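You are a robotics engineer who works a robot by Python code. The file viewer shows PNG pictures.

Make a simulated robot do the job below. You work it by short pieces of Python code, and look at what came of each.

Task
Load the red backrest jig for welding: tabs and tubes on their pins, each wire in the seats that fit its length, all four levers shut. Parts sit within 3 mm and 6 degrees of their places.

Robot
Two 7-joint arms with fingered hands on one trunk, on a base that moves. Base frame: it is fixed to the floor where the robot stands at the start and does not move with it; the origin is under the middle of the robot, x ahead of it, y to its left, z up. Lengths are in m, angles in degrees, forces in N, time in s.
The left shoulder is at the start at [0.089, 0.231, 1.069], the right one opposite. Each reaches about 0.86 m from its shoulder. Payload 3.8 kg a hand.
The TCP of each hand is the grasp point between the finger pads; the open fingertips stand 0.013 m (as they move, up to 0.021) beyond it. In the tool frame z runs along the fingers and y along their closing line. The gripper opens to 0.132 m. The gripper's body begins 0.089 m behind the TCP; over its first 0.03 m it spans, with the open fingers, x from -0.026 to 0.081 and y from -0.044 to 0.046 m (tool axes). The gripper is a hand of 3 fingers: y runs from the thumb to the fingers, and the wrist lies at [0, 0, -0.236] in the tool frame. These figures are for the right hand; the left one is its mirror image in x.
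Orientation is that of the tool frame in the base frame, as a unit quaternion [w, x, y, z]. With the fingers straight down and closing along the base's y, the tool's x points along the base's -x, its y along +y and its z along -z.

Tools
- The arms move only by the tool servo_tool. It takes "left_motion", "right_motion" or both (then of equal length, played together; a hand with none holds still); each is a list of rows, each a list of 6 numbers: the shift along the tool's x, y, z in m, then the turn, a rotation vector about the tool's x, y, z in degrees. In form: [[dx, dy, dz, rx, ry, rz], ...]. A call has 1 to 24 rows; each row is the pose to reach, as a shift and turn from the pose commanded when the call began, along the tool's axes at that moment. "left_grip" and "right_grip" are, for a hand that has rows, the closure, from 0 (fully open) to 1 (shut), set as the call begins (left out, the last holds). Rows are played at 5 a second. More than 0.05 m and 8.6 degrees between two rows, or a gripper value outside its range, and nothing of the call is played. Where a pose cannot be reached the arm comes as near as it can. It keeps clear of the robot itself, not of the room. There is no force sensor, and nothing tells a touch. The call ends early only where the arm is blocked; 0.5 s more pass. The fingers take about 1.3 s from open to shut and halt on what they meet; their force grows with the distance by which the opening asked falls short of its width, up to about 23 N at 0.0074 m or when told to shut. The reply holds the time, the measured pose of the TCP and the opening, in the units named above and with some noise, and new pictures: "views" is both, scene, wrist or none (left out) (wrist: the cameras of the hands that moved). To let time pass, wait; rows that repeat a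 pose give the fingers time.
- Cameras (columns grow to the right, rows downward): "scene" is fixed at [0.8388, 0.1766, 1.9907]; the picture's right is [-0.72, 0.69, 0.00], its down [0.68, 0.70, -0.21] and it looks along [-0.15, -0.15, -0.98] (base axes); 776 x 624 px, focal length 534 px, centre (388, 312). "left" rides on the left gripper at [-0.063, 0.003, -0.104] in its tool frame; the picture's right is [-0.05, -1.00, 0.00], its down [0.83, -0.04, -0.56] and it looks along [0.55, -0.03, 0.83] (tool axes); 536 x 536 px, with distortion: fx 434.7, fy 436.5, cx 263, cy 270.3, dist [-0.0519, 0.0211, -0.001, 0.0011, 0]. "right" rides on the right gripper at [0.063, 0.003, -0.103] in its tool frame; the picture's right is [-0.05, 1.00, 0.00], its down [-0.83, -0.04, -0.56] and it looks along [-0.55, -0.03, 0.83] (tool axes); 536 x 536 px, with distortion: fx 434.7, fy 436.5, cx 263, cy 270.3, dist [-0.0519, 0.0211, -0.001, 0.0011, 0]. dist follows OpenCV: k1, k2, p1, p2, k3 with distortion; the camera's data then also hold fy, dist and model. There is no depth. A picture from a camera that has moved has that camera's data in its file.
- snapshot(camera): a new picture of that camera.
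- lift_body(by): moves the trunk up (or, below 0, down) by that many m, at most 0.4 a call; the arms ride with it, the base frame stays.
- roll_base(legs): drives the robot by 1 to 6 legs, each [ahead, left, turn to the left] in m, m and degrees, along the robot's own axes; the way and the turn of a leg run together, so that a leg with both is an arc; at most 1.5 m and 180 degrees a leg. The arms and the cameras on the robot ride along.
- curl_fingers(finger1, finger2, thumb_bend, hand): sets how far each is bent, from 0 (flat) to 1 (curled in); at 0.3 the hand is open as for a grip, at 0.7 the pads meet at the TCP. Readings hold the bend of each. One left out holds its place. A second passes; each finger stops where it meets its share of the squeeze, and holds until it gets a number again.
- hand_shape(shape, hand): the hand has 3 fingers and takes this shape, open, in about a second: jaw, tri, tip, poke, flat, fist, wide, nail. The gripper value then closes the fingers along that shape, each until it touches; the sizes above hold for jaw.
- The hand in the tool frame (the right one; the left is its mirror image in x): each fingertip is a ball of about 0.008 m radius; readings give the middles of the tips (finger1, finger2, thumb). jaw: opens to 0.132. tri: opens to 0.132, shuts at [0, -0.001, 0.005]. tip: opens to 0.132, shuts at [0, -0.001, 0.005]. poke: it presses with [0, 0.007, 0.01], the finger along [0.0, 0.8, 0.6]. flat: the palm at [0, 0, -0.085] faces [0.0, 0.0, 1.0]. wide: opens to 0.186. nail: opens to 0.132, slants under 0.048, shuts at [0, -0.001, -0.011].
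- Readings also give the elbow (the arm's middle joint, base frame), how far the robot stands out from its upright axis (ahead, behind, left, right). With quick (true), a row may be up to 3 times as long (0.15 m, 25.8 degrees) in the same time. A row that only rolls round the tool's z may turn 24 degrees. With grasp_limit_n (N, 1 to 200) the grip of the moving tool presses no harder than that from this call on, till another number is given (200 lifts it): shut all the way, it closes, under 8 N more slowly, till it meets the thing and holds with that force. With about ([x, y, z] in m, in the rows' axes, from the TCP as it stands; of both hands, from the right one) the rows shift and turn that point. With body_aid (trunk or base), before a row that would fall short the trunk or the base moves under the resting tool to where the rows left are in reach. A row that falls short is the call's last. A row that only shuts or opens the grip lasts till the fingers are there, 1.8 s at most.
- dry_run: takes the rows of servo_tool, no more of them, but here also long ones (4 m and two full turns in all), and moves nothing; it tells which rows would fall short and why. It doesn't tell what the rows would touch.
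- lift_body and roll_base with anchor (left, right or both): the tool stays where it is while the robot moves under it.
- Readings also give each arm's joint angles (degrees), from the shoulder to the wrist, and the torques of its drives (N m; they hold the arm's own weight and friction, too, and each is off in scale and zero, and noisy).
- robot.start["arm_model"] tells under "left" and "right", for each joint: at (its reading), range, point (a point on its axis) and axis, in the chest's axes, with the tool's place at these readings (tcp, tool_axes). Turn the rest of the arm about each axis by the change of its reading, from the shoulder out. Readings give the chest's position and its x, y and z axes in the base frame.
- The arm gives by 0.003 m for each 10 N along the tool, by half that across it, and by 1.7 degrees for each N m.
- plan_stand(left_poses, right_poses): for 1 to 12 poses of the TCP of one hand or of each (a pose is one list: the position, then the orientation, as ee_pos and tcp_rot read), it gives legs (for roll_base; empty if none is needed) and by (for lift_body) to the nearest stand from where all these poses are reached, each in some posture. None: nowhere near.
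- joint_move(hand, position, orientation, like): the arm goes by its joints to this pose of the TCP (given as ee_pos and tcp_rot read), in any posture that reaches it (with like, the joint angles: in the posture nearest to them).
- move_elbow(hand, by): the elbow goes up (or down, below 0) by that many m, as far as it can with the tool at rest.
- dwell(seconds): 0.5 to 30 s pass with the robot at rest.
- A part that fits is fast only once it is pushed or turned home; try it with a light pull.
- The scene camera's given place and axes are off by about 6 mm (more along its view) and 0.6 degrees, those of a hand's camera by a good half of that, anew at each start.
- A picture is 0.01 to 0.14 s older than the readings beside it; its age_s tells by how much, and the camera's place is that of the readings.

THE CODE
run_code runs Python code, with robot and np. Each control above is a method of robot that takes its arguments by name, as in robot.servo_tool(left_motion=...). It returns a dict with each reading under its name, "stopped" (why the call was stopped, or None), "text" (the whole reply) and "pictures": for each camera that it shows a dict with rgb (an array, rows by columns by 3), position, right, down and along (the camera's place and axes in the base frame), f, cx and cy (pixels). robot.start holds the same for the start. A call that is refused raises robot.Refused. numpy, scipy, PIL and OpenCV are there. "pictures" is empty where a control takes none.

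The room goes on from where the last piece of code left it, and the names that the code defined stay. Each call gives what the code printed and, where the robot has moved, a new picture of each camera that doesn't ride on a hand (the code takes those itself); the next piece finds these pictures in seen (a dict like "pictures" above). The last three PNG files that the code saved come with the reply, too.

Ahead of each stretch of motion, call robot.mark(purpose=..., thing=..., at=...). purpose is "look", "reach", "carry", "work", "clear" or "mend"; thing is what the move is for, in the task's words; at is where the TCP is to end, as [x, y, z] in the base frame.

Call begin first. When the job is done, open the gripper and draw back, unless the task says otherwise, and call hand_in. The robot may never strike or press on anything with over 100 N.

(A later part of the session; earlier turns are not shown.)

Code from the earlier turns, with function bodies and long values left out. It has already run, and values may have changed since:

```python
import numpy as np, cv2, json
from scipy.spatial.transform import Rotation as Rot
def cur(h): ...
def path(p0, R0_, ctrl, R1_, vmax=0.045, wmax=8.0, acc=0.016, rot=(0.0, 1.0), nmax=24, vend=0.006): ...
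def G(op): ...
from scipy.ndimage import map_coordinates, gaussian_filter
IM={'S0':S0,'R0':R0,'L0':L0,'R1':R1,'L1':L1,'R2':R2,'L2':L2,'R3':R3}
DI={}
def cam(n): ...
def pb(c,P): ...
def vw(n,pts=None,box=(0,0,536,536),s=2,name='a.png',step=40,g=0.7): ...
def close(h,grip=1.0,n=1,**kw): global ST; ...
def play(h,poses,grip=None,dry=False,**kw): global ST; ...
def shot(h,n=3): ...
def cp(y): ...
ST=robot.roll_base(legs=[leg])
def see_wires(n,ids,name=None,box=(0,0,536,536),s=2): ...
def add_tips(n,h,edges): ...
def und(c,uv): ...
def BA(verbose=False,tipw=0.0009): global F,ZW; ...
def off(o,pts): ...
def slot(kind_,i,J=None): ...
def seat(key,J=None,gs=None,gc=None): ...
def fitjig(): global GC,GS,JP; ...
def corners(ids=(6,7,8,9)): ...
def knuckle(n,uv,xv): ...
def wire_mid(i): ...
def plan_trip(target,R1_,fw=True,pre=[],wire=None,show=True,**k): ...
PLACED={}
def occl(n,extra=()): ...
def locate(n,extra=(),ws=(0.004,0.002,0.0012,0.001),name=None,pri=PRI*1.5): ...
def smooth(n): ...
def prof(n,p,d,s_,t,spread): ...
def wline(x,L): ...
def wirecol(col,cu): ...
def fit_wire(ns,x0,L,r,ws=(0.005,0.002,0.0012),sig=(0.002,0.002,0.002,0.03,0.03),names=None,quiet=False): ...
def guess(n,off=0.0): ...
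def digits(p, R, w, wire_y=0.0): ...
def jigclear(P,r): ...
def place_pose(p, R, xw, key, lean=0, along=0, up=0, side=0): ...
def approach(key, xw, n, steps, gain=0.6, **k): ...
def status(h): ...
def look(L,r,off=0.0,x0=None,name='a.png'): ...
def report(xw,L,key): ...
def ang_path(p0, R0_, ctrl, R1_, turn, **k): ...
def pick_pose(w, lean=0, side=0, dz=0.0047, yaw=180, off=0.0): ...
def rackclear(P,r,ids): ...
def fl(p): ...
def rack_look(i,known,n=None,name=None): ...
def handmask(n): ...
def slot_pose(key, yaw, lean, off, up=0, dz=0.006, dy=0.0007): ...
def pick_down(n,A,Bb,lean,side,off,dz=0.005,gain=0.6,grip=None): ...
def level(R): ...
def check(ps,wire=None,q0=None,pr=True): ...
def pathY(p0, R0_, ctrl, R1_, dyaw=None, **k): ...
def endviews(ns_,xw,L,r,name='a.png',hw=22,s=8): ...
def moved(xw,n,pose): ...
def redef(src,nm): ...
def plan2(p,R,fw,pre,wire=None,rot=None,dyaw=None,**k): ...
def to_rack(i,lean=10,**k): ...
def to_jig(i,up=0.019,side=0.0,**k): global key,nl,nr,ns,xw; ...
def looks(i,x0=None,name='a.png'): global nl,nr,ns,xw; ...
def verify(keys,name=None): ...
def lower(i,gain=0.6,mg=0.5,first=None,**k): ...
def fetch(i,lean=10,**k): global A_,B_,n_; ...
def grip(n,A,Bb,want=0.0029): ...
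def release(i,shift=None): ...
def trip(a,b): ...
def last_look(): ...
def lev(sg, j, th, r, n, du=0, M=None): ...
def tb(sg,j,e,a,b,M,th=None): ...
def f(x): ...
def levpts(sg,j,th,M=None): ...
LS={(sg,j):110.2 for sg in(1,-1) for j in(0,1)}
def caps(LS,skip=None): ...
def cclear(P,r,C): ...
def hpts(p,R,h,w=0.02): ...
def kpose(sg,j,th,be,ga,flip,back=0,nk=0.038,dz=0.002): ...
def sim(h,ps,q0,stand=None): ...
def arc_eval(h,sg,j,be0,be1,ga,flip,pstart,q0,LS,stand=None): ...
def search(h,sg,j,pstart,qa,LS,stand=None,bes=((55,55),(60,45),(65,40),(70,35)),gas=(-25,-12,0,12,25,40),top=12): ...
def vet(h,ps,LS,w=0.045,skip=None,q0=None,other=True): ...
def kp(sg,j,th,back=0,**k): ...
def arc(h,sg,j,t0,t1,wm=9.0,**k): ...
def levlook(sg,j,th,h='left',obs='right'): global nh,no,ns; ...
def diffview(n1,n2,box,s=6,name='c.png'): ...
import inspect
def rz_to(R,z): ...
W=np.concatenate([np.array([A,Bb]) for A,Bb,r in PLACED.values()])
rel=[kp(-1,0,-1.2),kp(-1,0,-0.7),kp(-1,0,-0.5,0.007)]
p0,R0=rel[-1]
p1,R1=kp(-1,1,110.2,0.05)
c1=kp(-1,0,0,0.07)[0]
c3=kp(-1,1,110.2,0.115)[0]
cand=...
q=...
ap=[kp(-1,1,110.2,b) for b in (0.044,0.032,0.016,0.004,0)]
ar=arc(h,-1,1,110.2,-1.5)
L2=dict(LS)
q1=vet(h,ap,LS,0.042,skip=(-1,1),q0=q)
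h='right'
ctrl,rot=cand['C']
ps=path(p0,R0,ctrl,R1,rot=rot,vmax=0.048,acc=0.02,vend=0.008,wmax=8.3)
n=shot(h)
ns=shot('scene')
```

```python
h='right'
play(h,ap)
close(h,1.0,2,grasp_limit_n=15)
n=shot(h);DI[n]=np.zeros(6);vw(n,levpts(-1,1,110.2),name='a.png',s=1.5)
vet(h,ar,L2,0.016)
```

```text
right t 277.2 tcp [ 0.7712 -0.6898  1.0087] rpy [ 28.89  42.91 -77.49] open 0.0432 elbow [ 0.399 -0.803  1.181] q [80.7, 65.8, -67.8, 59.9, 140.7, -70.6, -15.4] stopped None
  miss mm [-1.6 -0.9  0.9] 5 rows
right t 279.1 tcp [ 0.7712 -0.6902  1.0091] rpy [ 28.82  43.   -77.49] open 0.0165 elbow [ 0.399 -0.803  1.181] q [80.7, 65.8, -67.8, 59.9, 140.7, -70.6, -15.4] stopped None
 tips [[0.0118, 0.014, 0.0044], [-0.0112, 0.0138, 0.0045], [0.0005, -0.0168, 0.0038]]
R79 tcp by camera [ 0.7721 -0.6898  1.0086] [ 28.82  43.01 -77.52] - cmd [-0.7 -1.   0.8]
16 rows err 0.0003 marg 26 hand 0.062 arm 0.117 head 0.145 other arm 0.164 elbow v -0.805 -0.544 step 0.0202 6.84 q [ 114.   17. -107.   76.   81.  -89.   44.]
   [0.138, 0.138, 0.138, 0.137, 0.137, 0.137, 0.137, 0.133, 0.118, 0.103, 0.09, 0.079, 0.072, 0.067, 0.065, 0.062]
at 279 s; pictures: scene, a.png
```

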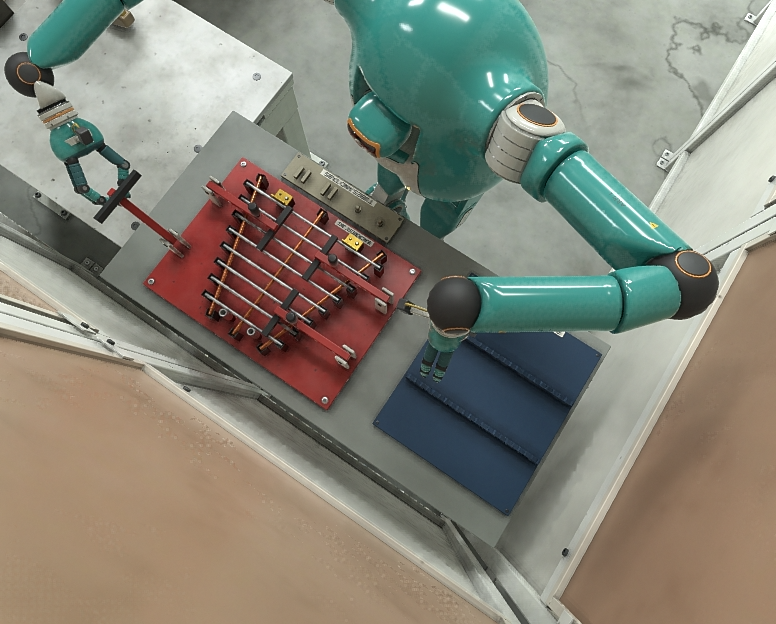

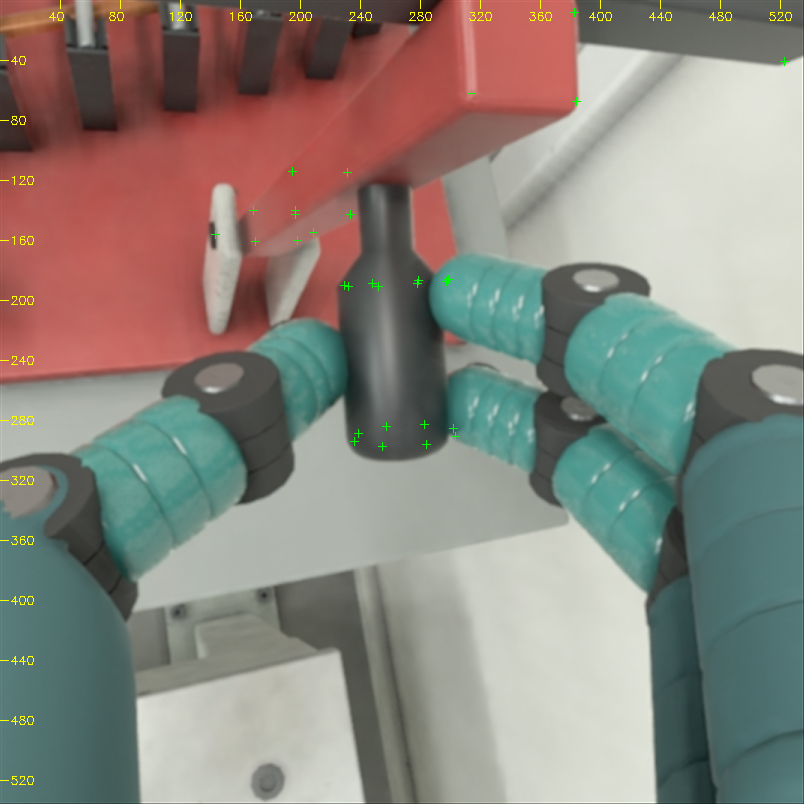

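```python
h='right'
robot.mark(purpose='work',thing='far right lever',at=fl(ar[-1][0]))
play(h,ar)
n=shot(h);DI[n]=np.zeros(6)
try: locate(n,list(PLACED.values()),ws=(0.004,0.002,0.0012))
except Exception as e: print('ERR',e)
vw(n,np.r_[levpts(-1,1,0),W],name='a.png',s=2)
ns=shot('scene');vw(ns,np.r_[levpts(-1,0,0),levpts(-1,1,0)],(80,100,430,420),3.2,'c.png',0)
```

```text
right t 282.7 tcp [ 0.7728 -0.479   0.9411] rpy [ -0.59 -41.86 -67.82] open 0.0149 elbow [ 0.548 -0.54   1.246] q [114.6, 17.2, -106.8, 75.5, 80.9, -89.5, 44.0] stopped None
  miss mm [-0.1 -0.5  4.7] 16 rows
R80 tcp by camera [ 0.7735 -0.4787  0.9418] [ -0.45 -41.88 -67.84] - cmd [ 0.6 -0.2  5.4]
locate R80 35 edges rms 0.4 d [-0.7 -1.   0.3  0.   1.8 -2.3] sd [0.3 0.3 0.3 1.9 1.8 1.2] bias -0.36
at 283 s; pictures: scene, a.png, c.png
```

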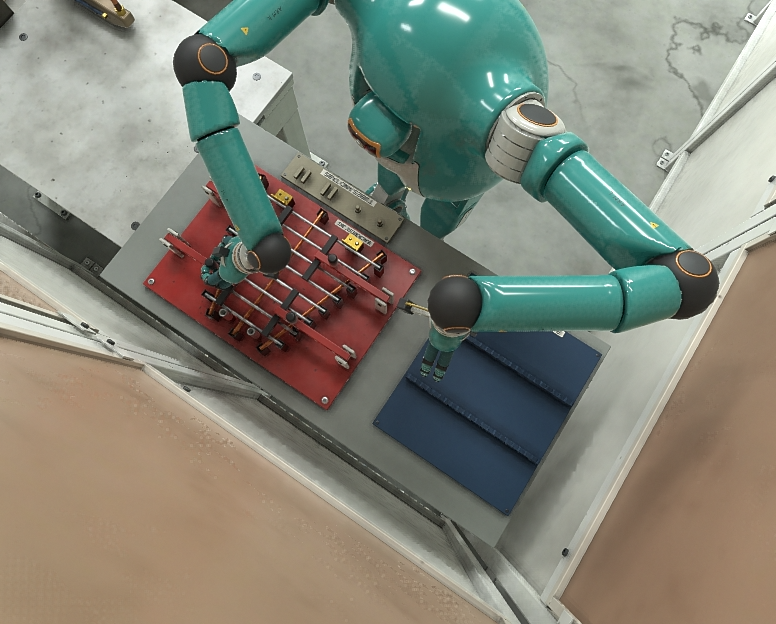

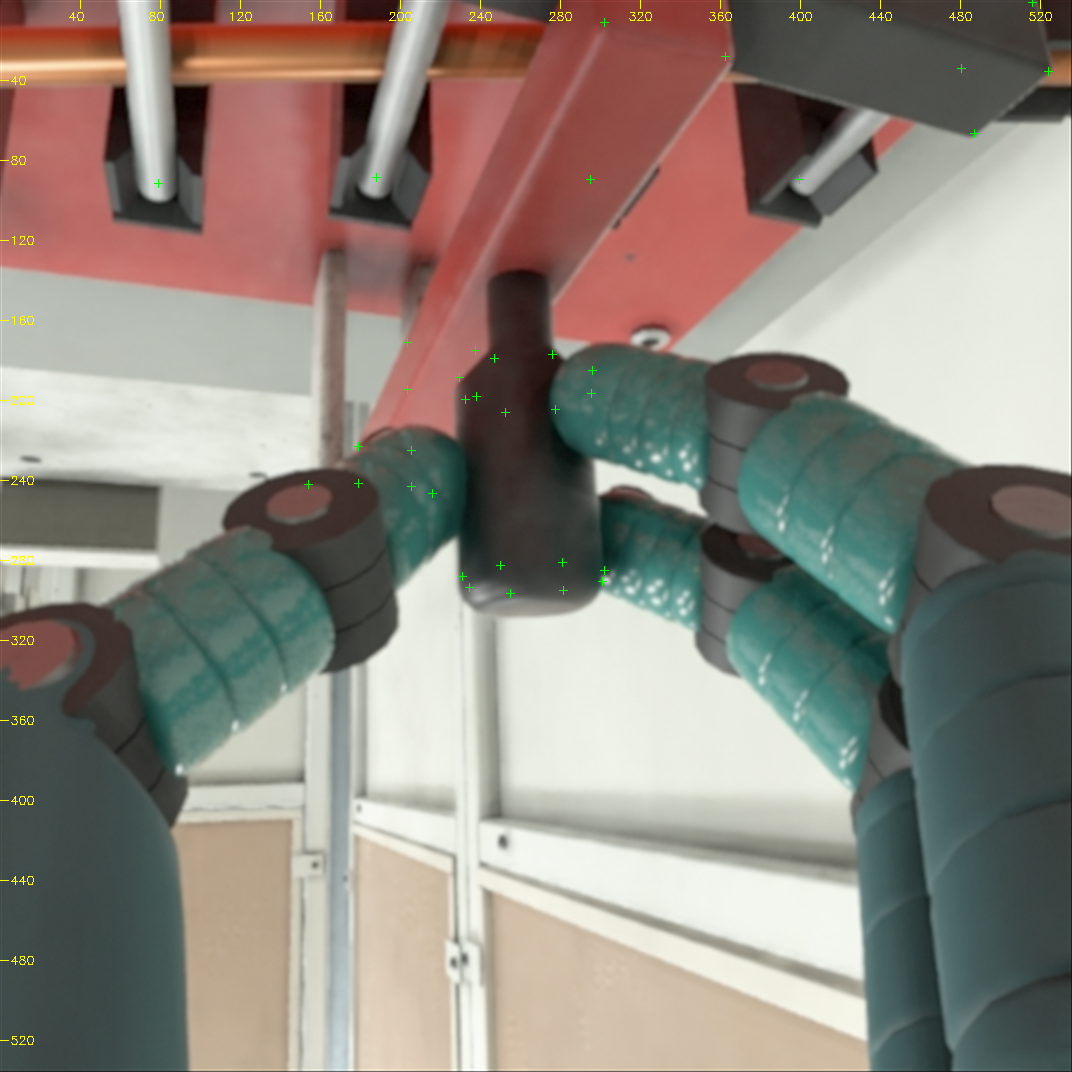

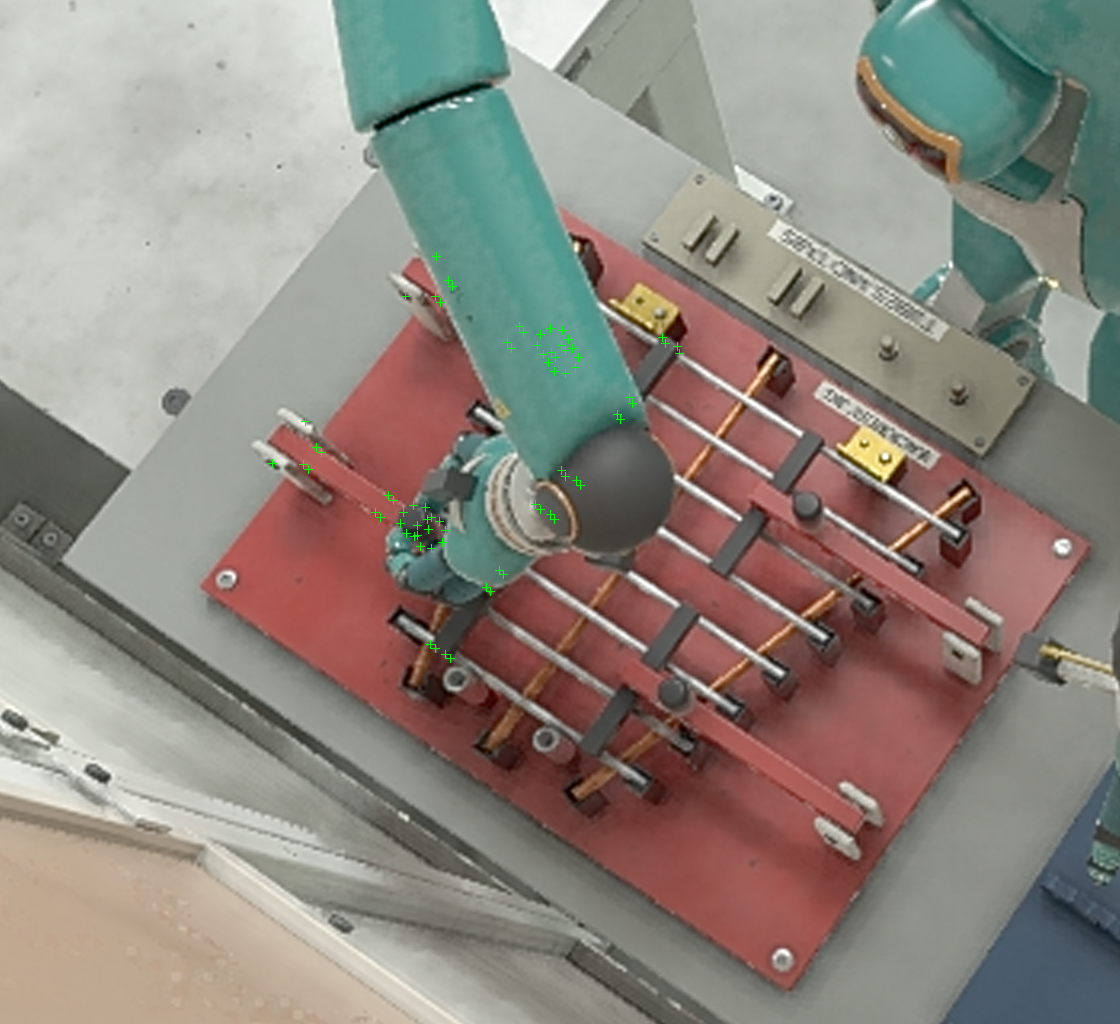

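```python
h='right';LS[-1,1]=0
rel=[kp(-1,1,-1.2),kp(-1,1,-0.7),kp(-1,1,-0.5,0.007)]
p0,R0=rel[-1];c1=kp(-1,1,0,0.07)[0]
pO=np.array([0.4555,-0.6211,1.0829]);RO=Rot.from_matrix(np.array([[-0.9027,-0.4216,0.0855],[-0.341,0.8224,0.4553],[-0.2623,0.3819,-0.8862]])).as_matrix()
print(c1,np.degrees(Rot.from_matrix(R0.T@RO).magnitude()))
cand={'A':([c1,(0.66,-0.56,1.11),pO],(0.1,1.0)),'B':([c1,(0.68,-0.60,1.10),pO],(0.1,0.95)),'C':([c1,(0.62,-0.62,1.10),pO],(0.1,0.9))}
for name,(ctrl,rot) in cand.items():
    ps=path(p0,R0,ctrl,RO,rot=rot,vmax=0.048,acc=0.02,vend=0.008,wmax=8.3)
    print(name);q=vet(h,rel+ps,LS,0.132,skip=(-1,1))
```

```text
[ 0.7561 -0.4378  0.9934] 103.72954095012945
A
19 rows err 0.0003 marg 12 hand 0.022 arm 0.118 head 0.143 other arm 0.14 elbow v -0.828 -0.544 step 0.0411 8.03 q [113. 115. -90. 132. 134. -75. -93.]
   [0.023, 0.024, 0.03, 0.04, 0.047, 0.07, 0.095, 0.119, 0.131, 0.124, 0.121, 0.124, 0.133, 0.149, 0.156, 0.163, 0.172, 0.182, 0.188]
B
20 rows err 0.0001 marg 12 hand 0.022 arm 0.118 head 0.145 other arm 0.144 elbow v -0.829 -0.544 step 0.0394 7.82 q [113. 115. -91. 132. 134. -75. -93.]
   [0.023, 0.024, 0.03, 0.04, 0.047, 0.073, 0.1, 0.119, 0.125, 0.127, 0.122, 0.12, 0.125, 0.135, 0.149, 0.153, 0.159, 0.169, 0.18, 0.188]
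C
20 rows err 0.0003 marg 12 hand 0.022 arm 0.118 head 0.137 other arm 0.147 elbow v -0.83 -0.545 step 0.0359 8.01 q [113. 115. -90. 132. 134. -75. -93.]
   [0.023, 0.024, 0.03, 0.04, 0.044, 0.064, 0.086, 0.107, 0.11, 0.109, 0.107, 0.11, 0.119, 0.133, 0.144, 0.149, 0.156, 0.167, 0.18, 0.188]
at 283 s; pictures: none, as the robot has not moved
```

```python
h='right'
ctrl,rot=cand['A'];ps=path(p0,R0,ctrl,RO,rot=rot,vmax=0.048,acc=0.02,vend=0.008,wmax=8.3)
robot.mark(purpose='clear',thing='far right lever',at=fl(pO))
play(h,rel,G(0.042))
play(h,ps,0.0)
nr=shot('right',4);nsl=shot('scene',4)
DI[nr]=np.zeros(6);locate(nr,list(PLACED.values()),ws=(0.004,0.003,0.0012))
P=np.concatenate([levpts(sg,j,0) for sg in(1,-1) for j in (0,1)])
vw(nr,None,(60,100,490,410),3.2,'a.png',0)
vw(nr,P,(60,100,490,410),3.2,'b.png',0)
vw(nsl,None,(130,140,430,420),4,'c.png',0)
```

```text
right t 283.7 tcp [ 0.7721 -0.4732  0.944 ] rpy [ -0.13 -40.41 -68.09] open 0.0391 elbow [ 0.55  -0.548  1.25 ] q [115.0, 17.9, -105.8, 76.1, 81.6, -89.4, 44.0] stopped None
  miss mm [ 0.8  1.7 -0. ] 3 rows
right t 287.4 tcp [ 0.4555 -0.6234  1.0824] rpy [ 23.42 -15.27  20.81] open 0.1309 elbow [ 0.153 -0.822  1.284] q [108.2, 114.8, -86.4, 131.4, 134.2, -74.3, -94.5] stopped None
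  miss mm [-0.  -2.3 -0.5] 16 rows
R81 tcp by camera [ 0.4554 -0.621   1.0838] [ 23.43 -15.38  20.88] - cmd [-0.1  0.1  0.9]
locate R81 80 edges rms 0.23 d [-1.8 -0.1 -0.9 -0.5 -0.5  1.1] sd [0.6 0.7 0.6 1.3 1.2 1.1] bias 0.16
at 287 s; pictures: scene, a.png, b.png, c.png
```

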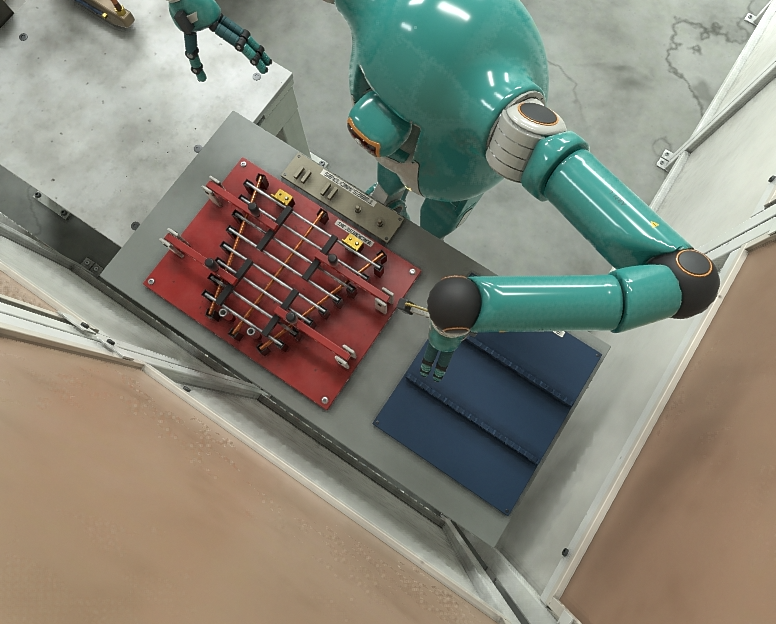

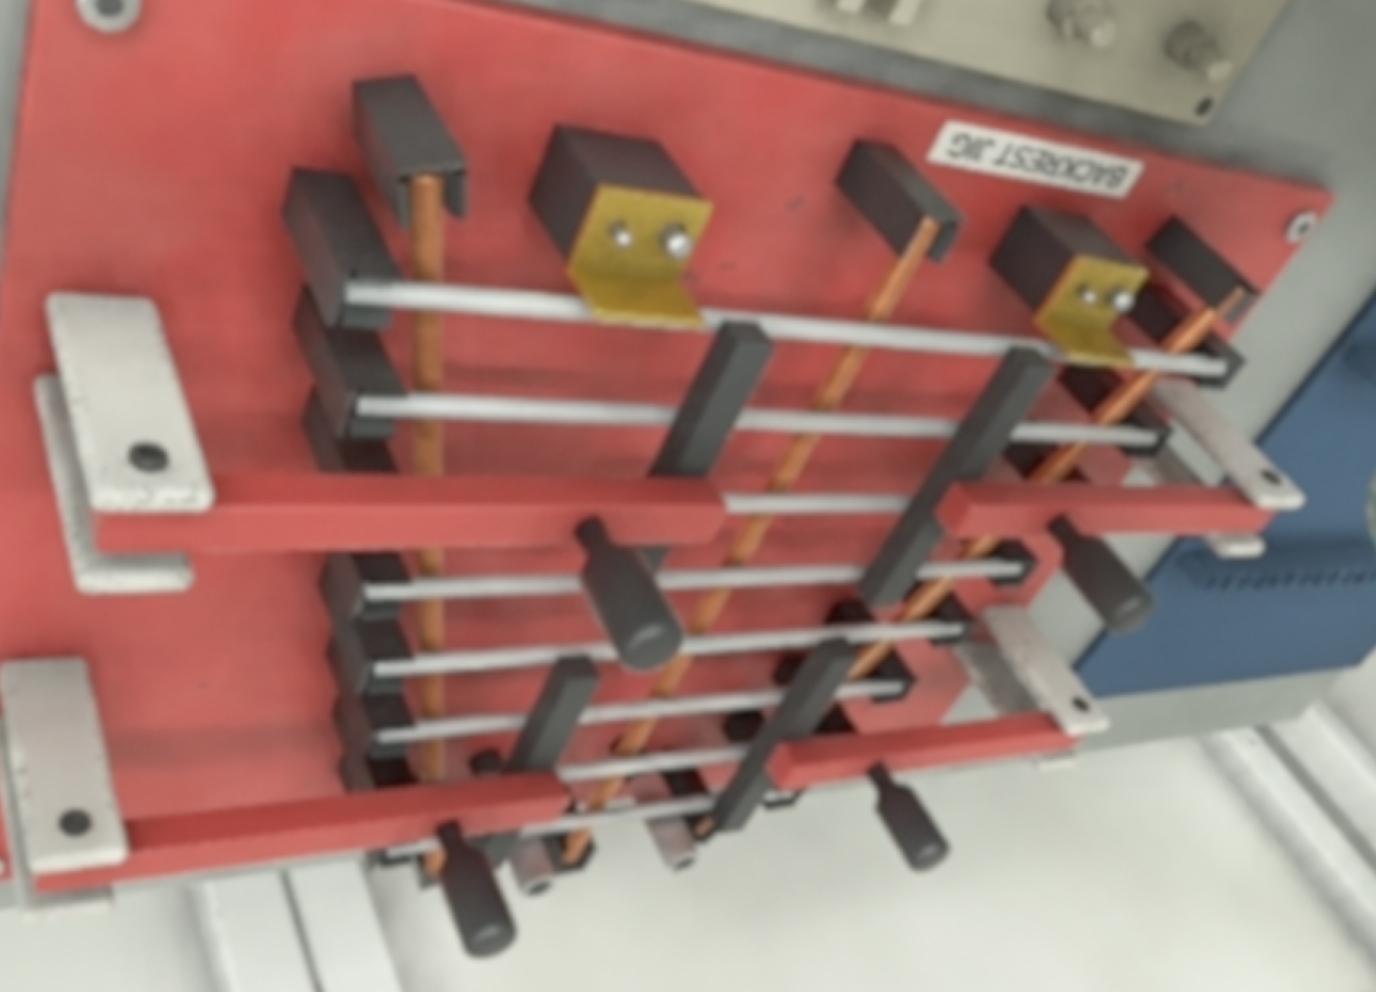

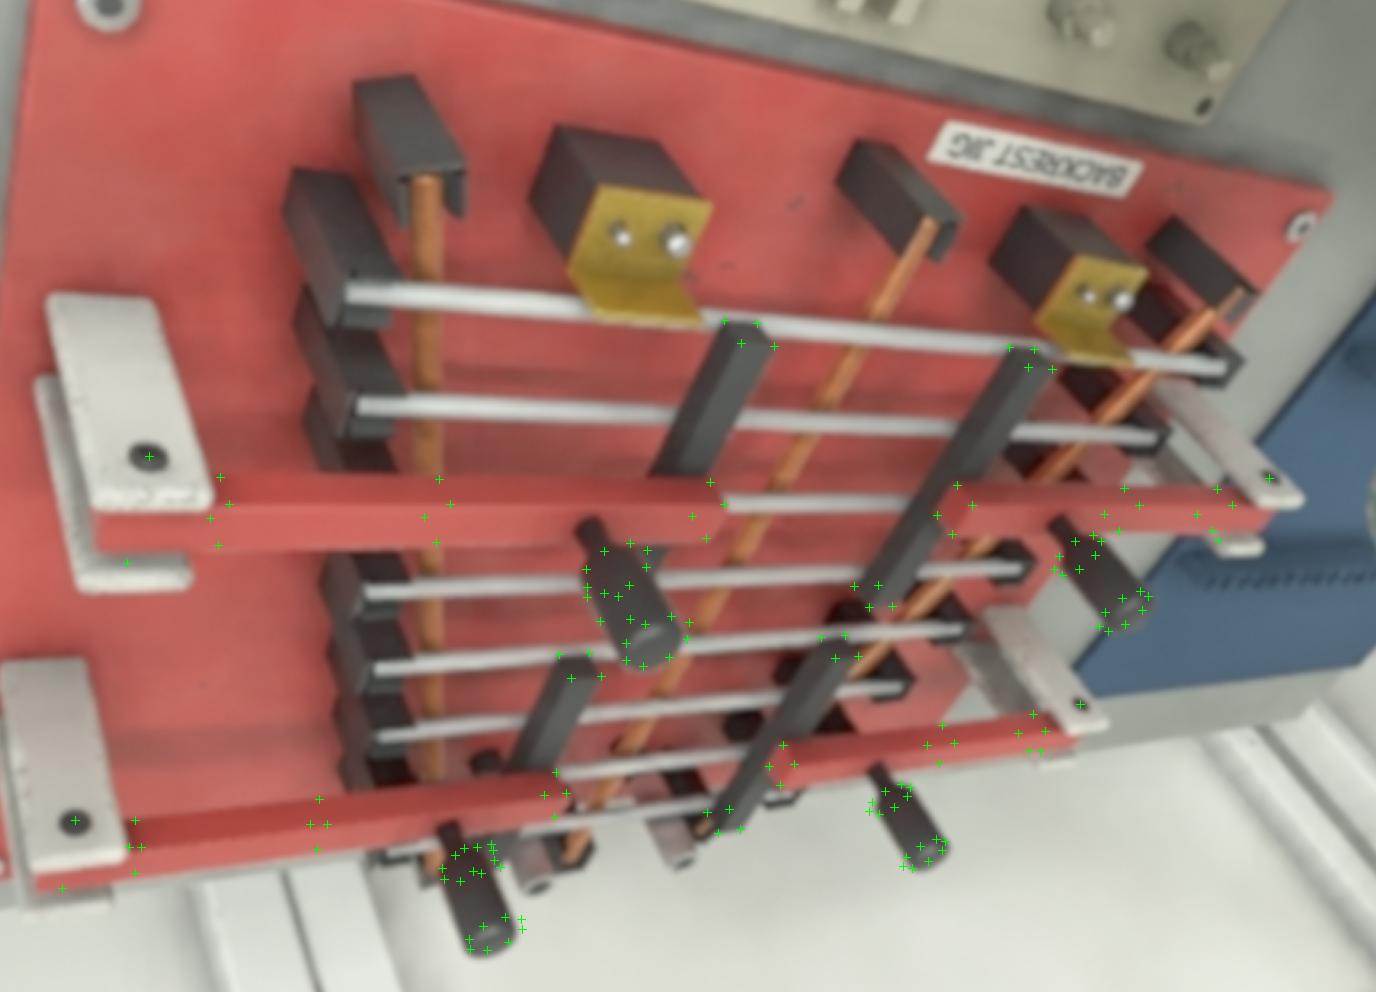

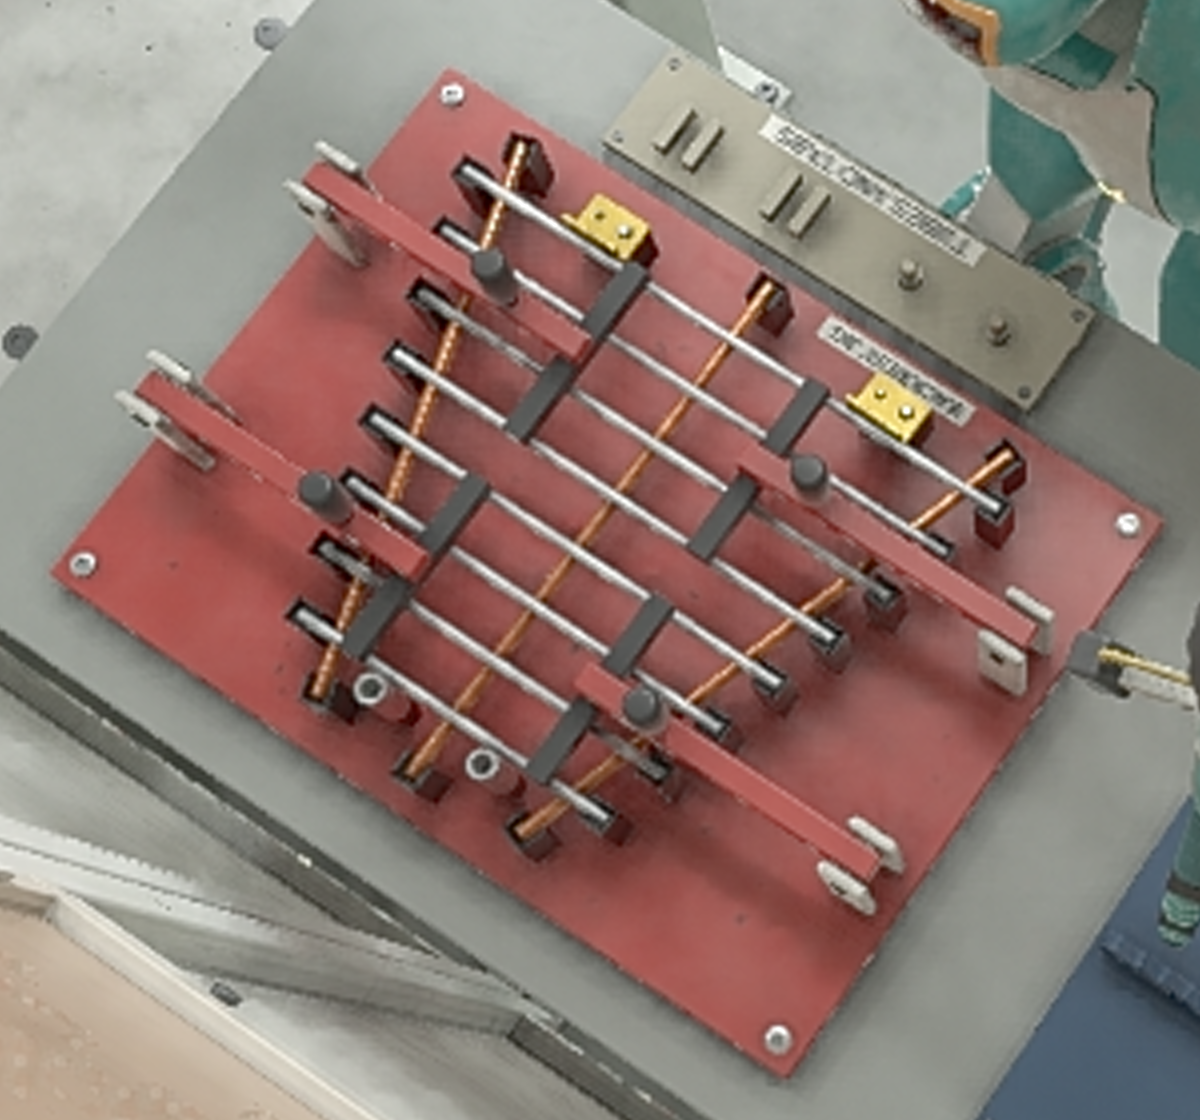

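```python
verify(list(PLACED.keys()))
from PIL import Image
s0=robot.start['pictures']['scene']['rgb'];s1=np.clip(IM[nsl]['avg'],0,255).astype(np.uint8)
Image.fromarray(np.concatenate([s0,s1],1)).save('a.png')
# tabs and tubes: before the right levers (R74) against now, each in its own located camera
nn='R%d'%max(int(x[1:]) for x in IM if x[0]=='R')
def crop(nm,c,w=34,s=9):
    u=pb(cam(nm),np.array([c]))[0];M=np.array([[s,0,-s*(u[0]-w)],[0,s,-s*(u[1]-w)]],float)
    return cv2.warpAffine(IM[nm]['avg'].astype(np.float32),M,(2*w*s,2*w*s),flags=cv2.INTER_CUBIC)
VCc=-0.3828
cs=[(0.555,VCc-0.085,0.875),(0.555,VCc+0.085,0.875),(0.84,VCc,0.885)]
im=np.concatenate([np.concatenate([crop(nm,c,34,6) for c in cs],1) for nm in('R74',nn)],0)
Image.fromarray((255*(np.clip(im,0,255)/255)**0.7).astype(np.uint8)).save('b.png')
print(ST['left_opening'],ST['right_opening'],cur('left')[0],cur('right')[0])
```

```text
locate R82 80 edges rms 0.23 d [-1.8 -0.1 -0.9 -0.5 -0.6  1.2] sd [0.6 0.7 0.6 1.3 1.2 1.1] bias 0.16
('c', 0) along -0.3 side [-0.7, 0.3] up [-0.3, 1.5] mm; end gap 1.8
('c', 2) along -0.4 side [0.2, 0.1] up [-0.7, 3.4] mm; end gap 1.8
('c', 1) along -0.1 side [0.2, 0.0] up [1.2, -0.1] mm; end gap 2.0
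('s', 4) along 0.7 side [0.8, 0.8] up [1.9, 1.2] mm; end gap 2.5
('s', 1) along 0.0 side [1.3, 1.1] up [1.9, 1.1] mm; end gap 3.0
('s', 6) along -0.0 side [0.2, 0.2] up [1.9, 1.7] mm; end gap 2.1
('s', 3) along -0.9 side [0.8, 0.8] up [2.2, 1.4] mm; end gap 2.6
('s', 0) along -0.9 side [1.0, 1.0] up [2.4, 0.7] mm; end gap 2.7
('s', 7) along 0.7 side [0.1, 0.1] up [2.3, 1.1] mm; end gap 2.1
('s', 2) along -0.5 side [0.5, 0.6] up [2.2, 0.0] mm; end gap 2.8
('s', 5) along 0.1 side [0.5, 0.4] up [1.6, 2.0] mm; end gap 3.1
0.1318 0.1309 [ 0.6582 -0.0077  1.0819] [ 0.4555 -0.6234  1.0824]
at 287 s; pictures: a.png, b.png
```

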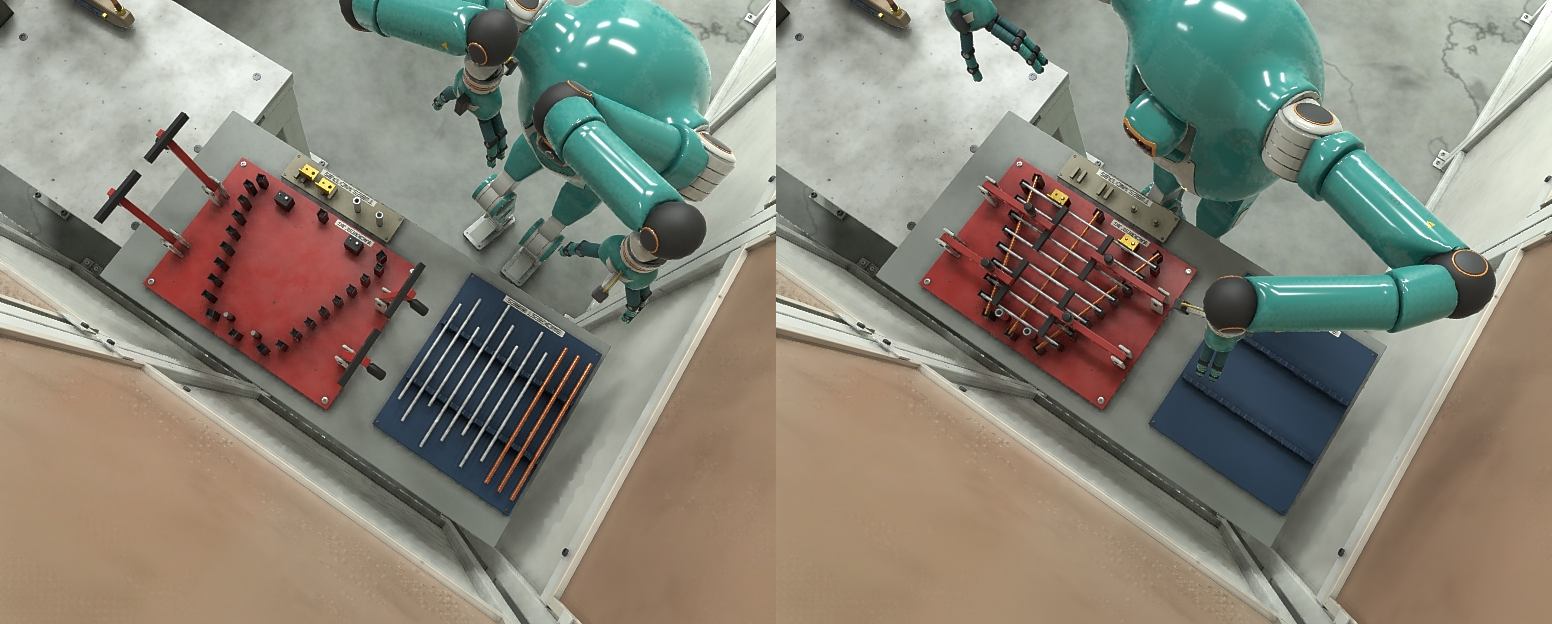

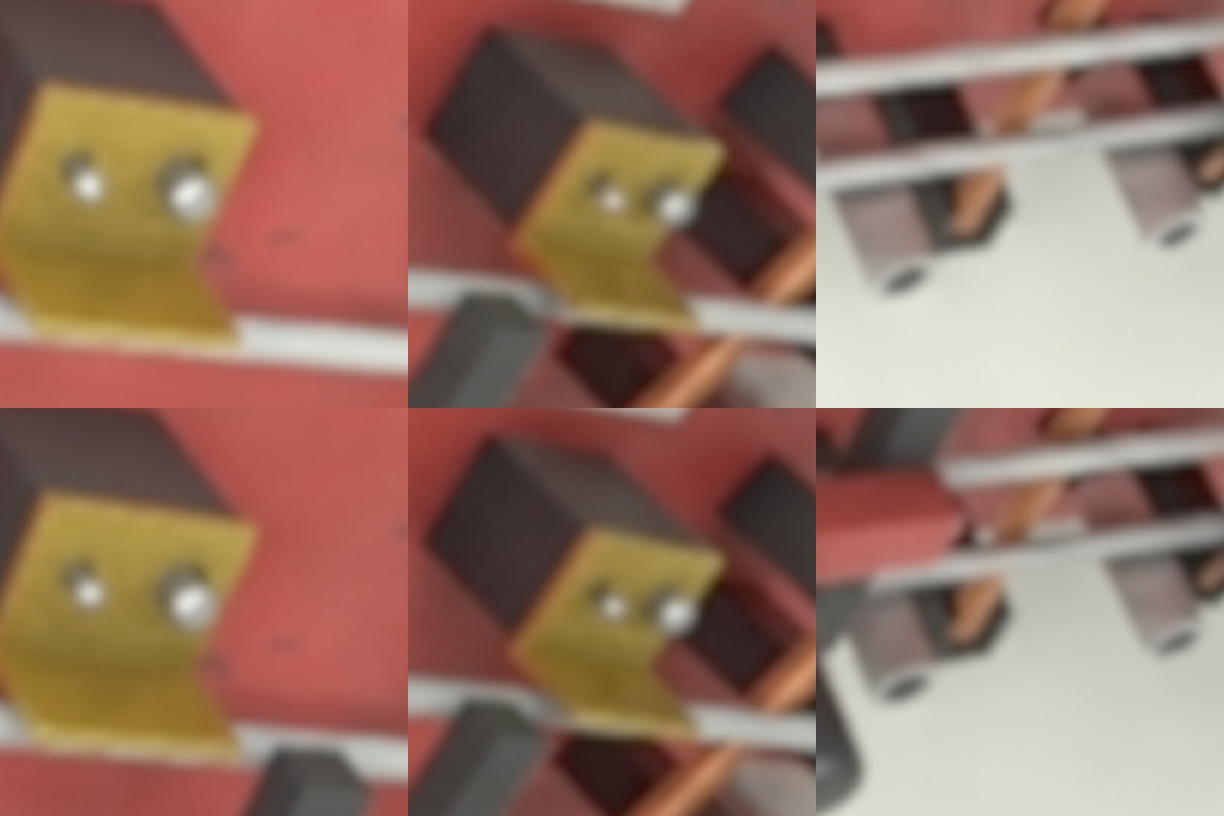

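```python
rowsA=[];rowsB=[]
ends=[]
for k in (('c',0),('c',1),('c',2)):
    A,Bb,r=PLACED[k];print(k,A,Bb);ends+=[A,Bb]
im=np.concatenate([np.concatenate([crop(nm,c,14,9) for c in ends],1) for nm in('R74',nn)]+[np.concatenate([crop(nm,c,14,9) for c in ends],1) for nm in('S55',nsl)],0)
Image.fromarray((255*(np.clip(im,0,255)/255)**0.7).astype(np.uint8)).save('a.png')
# sideways shift of each copper wire's image, before against after, along its length
def prof(nm,X,d):
    c=cam(nm);u=pb(c,np.array([X,X+d*0.002]));t=u[1]-u[0];t/=np.linalg.norm(t);nv=np.array([t[1],-t[0]]);s_=np.arange(-7,7.01,0.1);I=IM[nm]['avg']
    f=lambda ch: map_coordinates(I[...,ch],[u[0,1]+s_*nv[1],u[0,0]+s_*nv[0]],order=1)
    w=np.clip((f(1)-f(2))/(f(0)+f(1)+f(2)+1)-0.05,0,None)
    up=pb(c,np.array([X+np.array([0,0,0.001])]))[0]-u[0]
    return ((w*s_).sum()/max(w.sum(),1e-9),w.sum(),up@nv)
for k in (('c',0),('c',1),('c',2)):
    A,Bb,r=PLACED[k];d=(Bb-A)/np.linalg.norm(Bb-A);out=[]
    for f_ in np.linspace(0.02,0.98,25):
        X=A+(Bb-A)*f_;a,b=prof('R74',X,d),prof(nn,X,d)
        if a[1]>2 and 0.8<b[1]/a[1]<1.25: out.append((round(f_,2),round(b[0]-a[0],2)))
    print(k,'px per mm up',round(a[2],2),[(float(x),float(y)) for x,y in out])
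```

```text
('c', 0) [ 0.5441 -0.2192  0.8714] [ 0.8579 -0.3165  0.8702]
('c', 1) [ 0.5375 -0.3828  0.8705] [ 0.866  -0.3828  0.8705]
('c', 2) [ 0.5449 -0.5473  0.8705] [ 0.8583 -0.4489  0.8705]
('c', 0) px per mm up 0.59 [(0.06, 0.27), (0.14, 0.04), (0.18, -0.08), (0.26, 0.03), (0.3, -0.3), (0.42, 0.28), (0.5, 0.28), (0.54, -0.02), (0.62, 0.04), (0.66, -0.03)]
('c', 1) px per mm up 0.52 [(0.02, 0.06), (0.06, 0.02), (0.1, -0.06), (0.18, 0.1), (0.22, 0.0), (0.3, 0.04), (0.38, 0.01), (0.42, 0.08), (0.5, 0.1), (0.54, 0.02), (0.62, 0.44), (0.66, 0.11), (0.74, 0.05), (0.78, -0.22), (0.86, -0.08), (0.98, 0.09)]
('c', 2) px per mm up 0.22 [(0.02, -0.4), (0.06, 0.06), (0.14, -0.1), (0.18, -0.03), (0.26, -0.04), (0.3, 0.12), (0.42, 0.04), (0.5, -0.01), (0.54, 0.12), (0.62, -0.01), (0.66, 0.04), (0.74, 0.26), (0.78, 0.09), (0.98, -0.03)]
at 287 s; pictures: a.png
```

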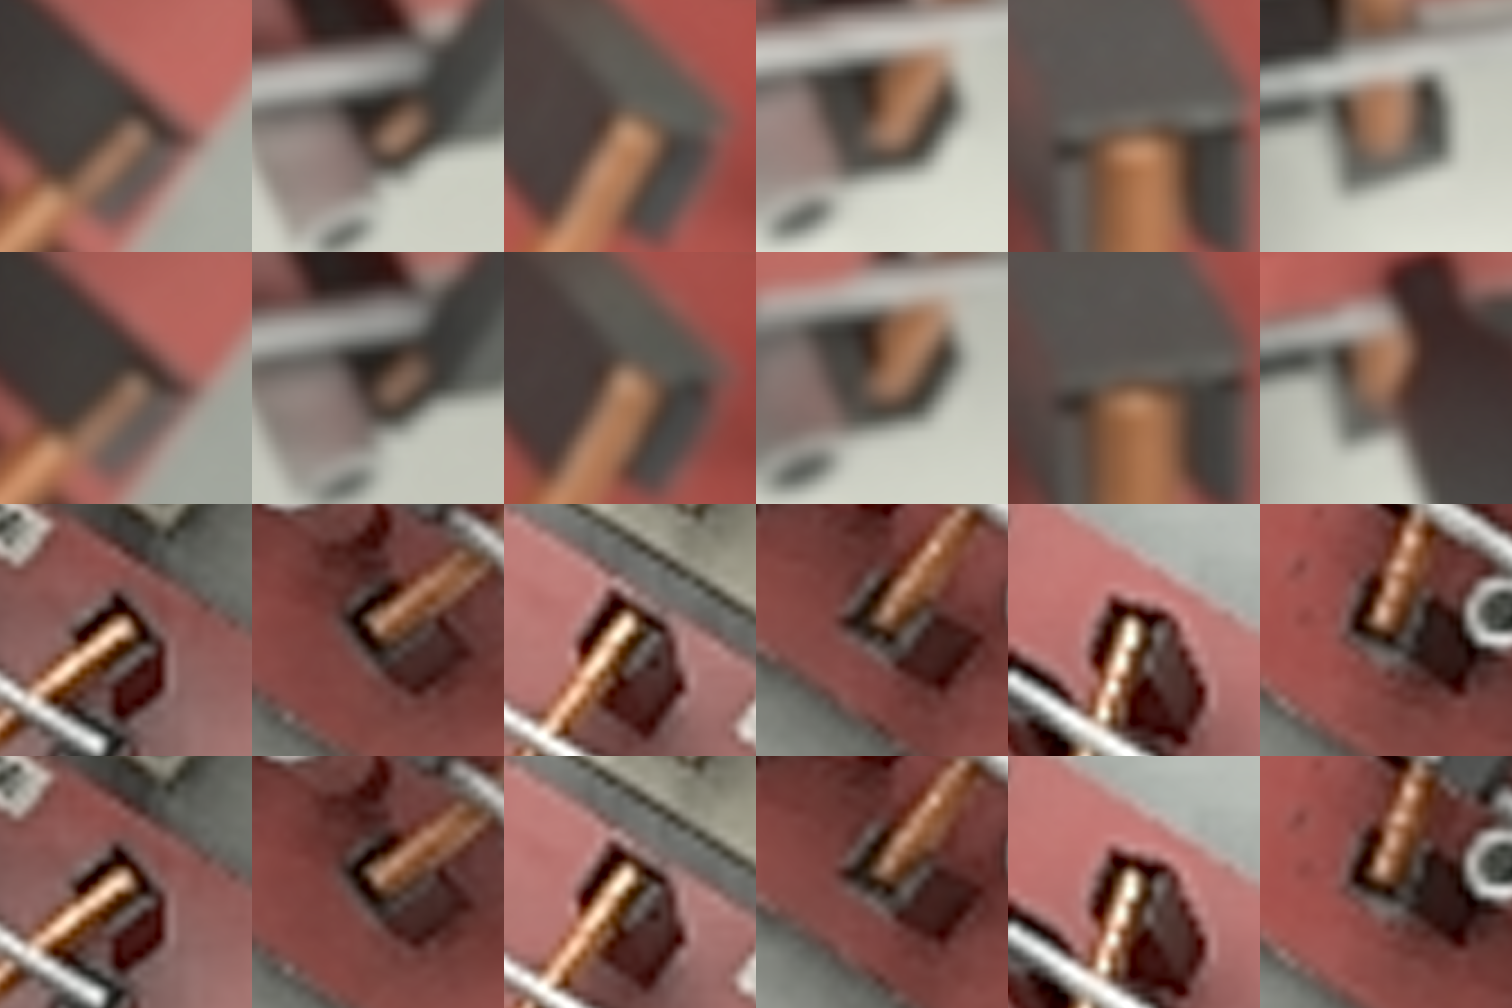

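Request:
hand_in()

```text
Handed in.
```

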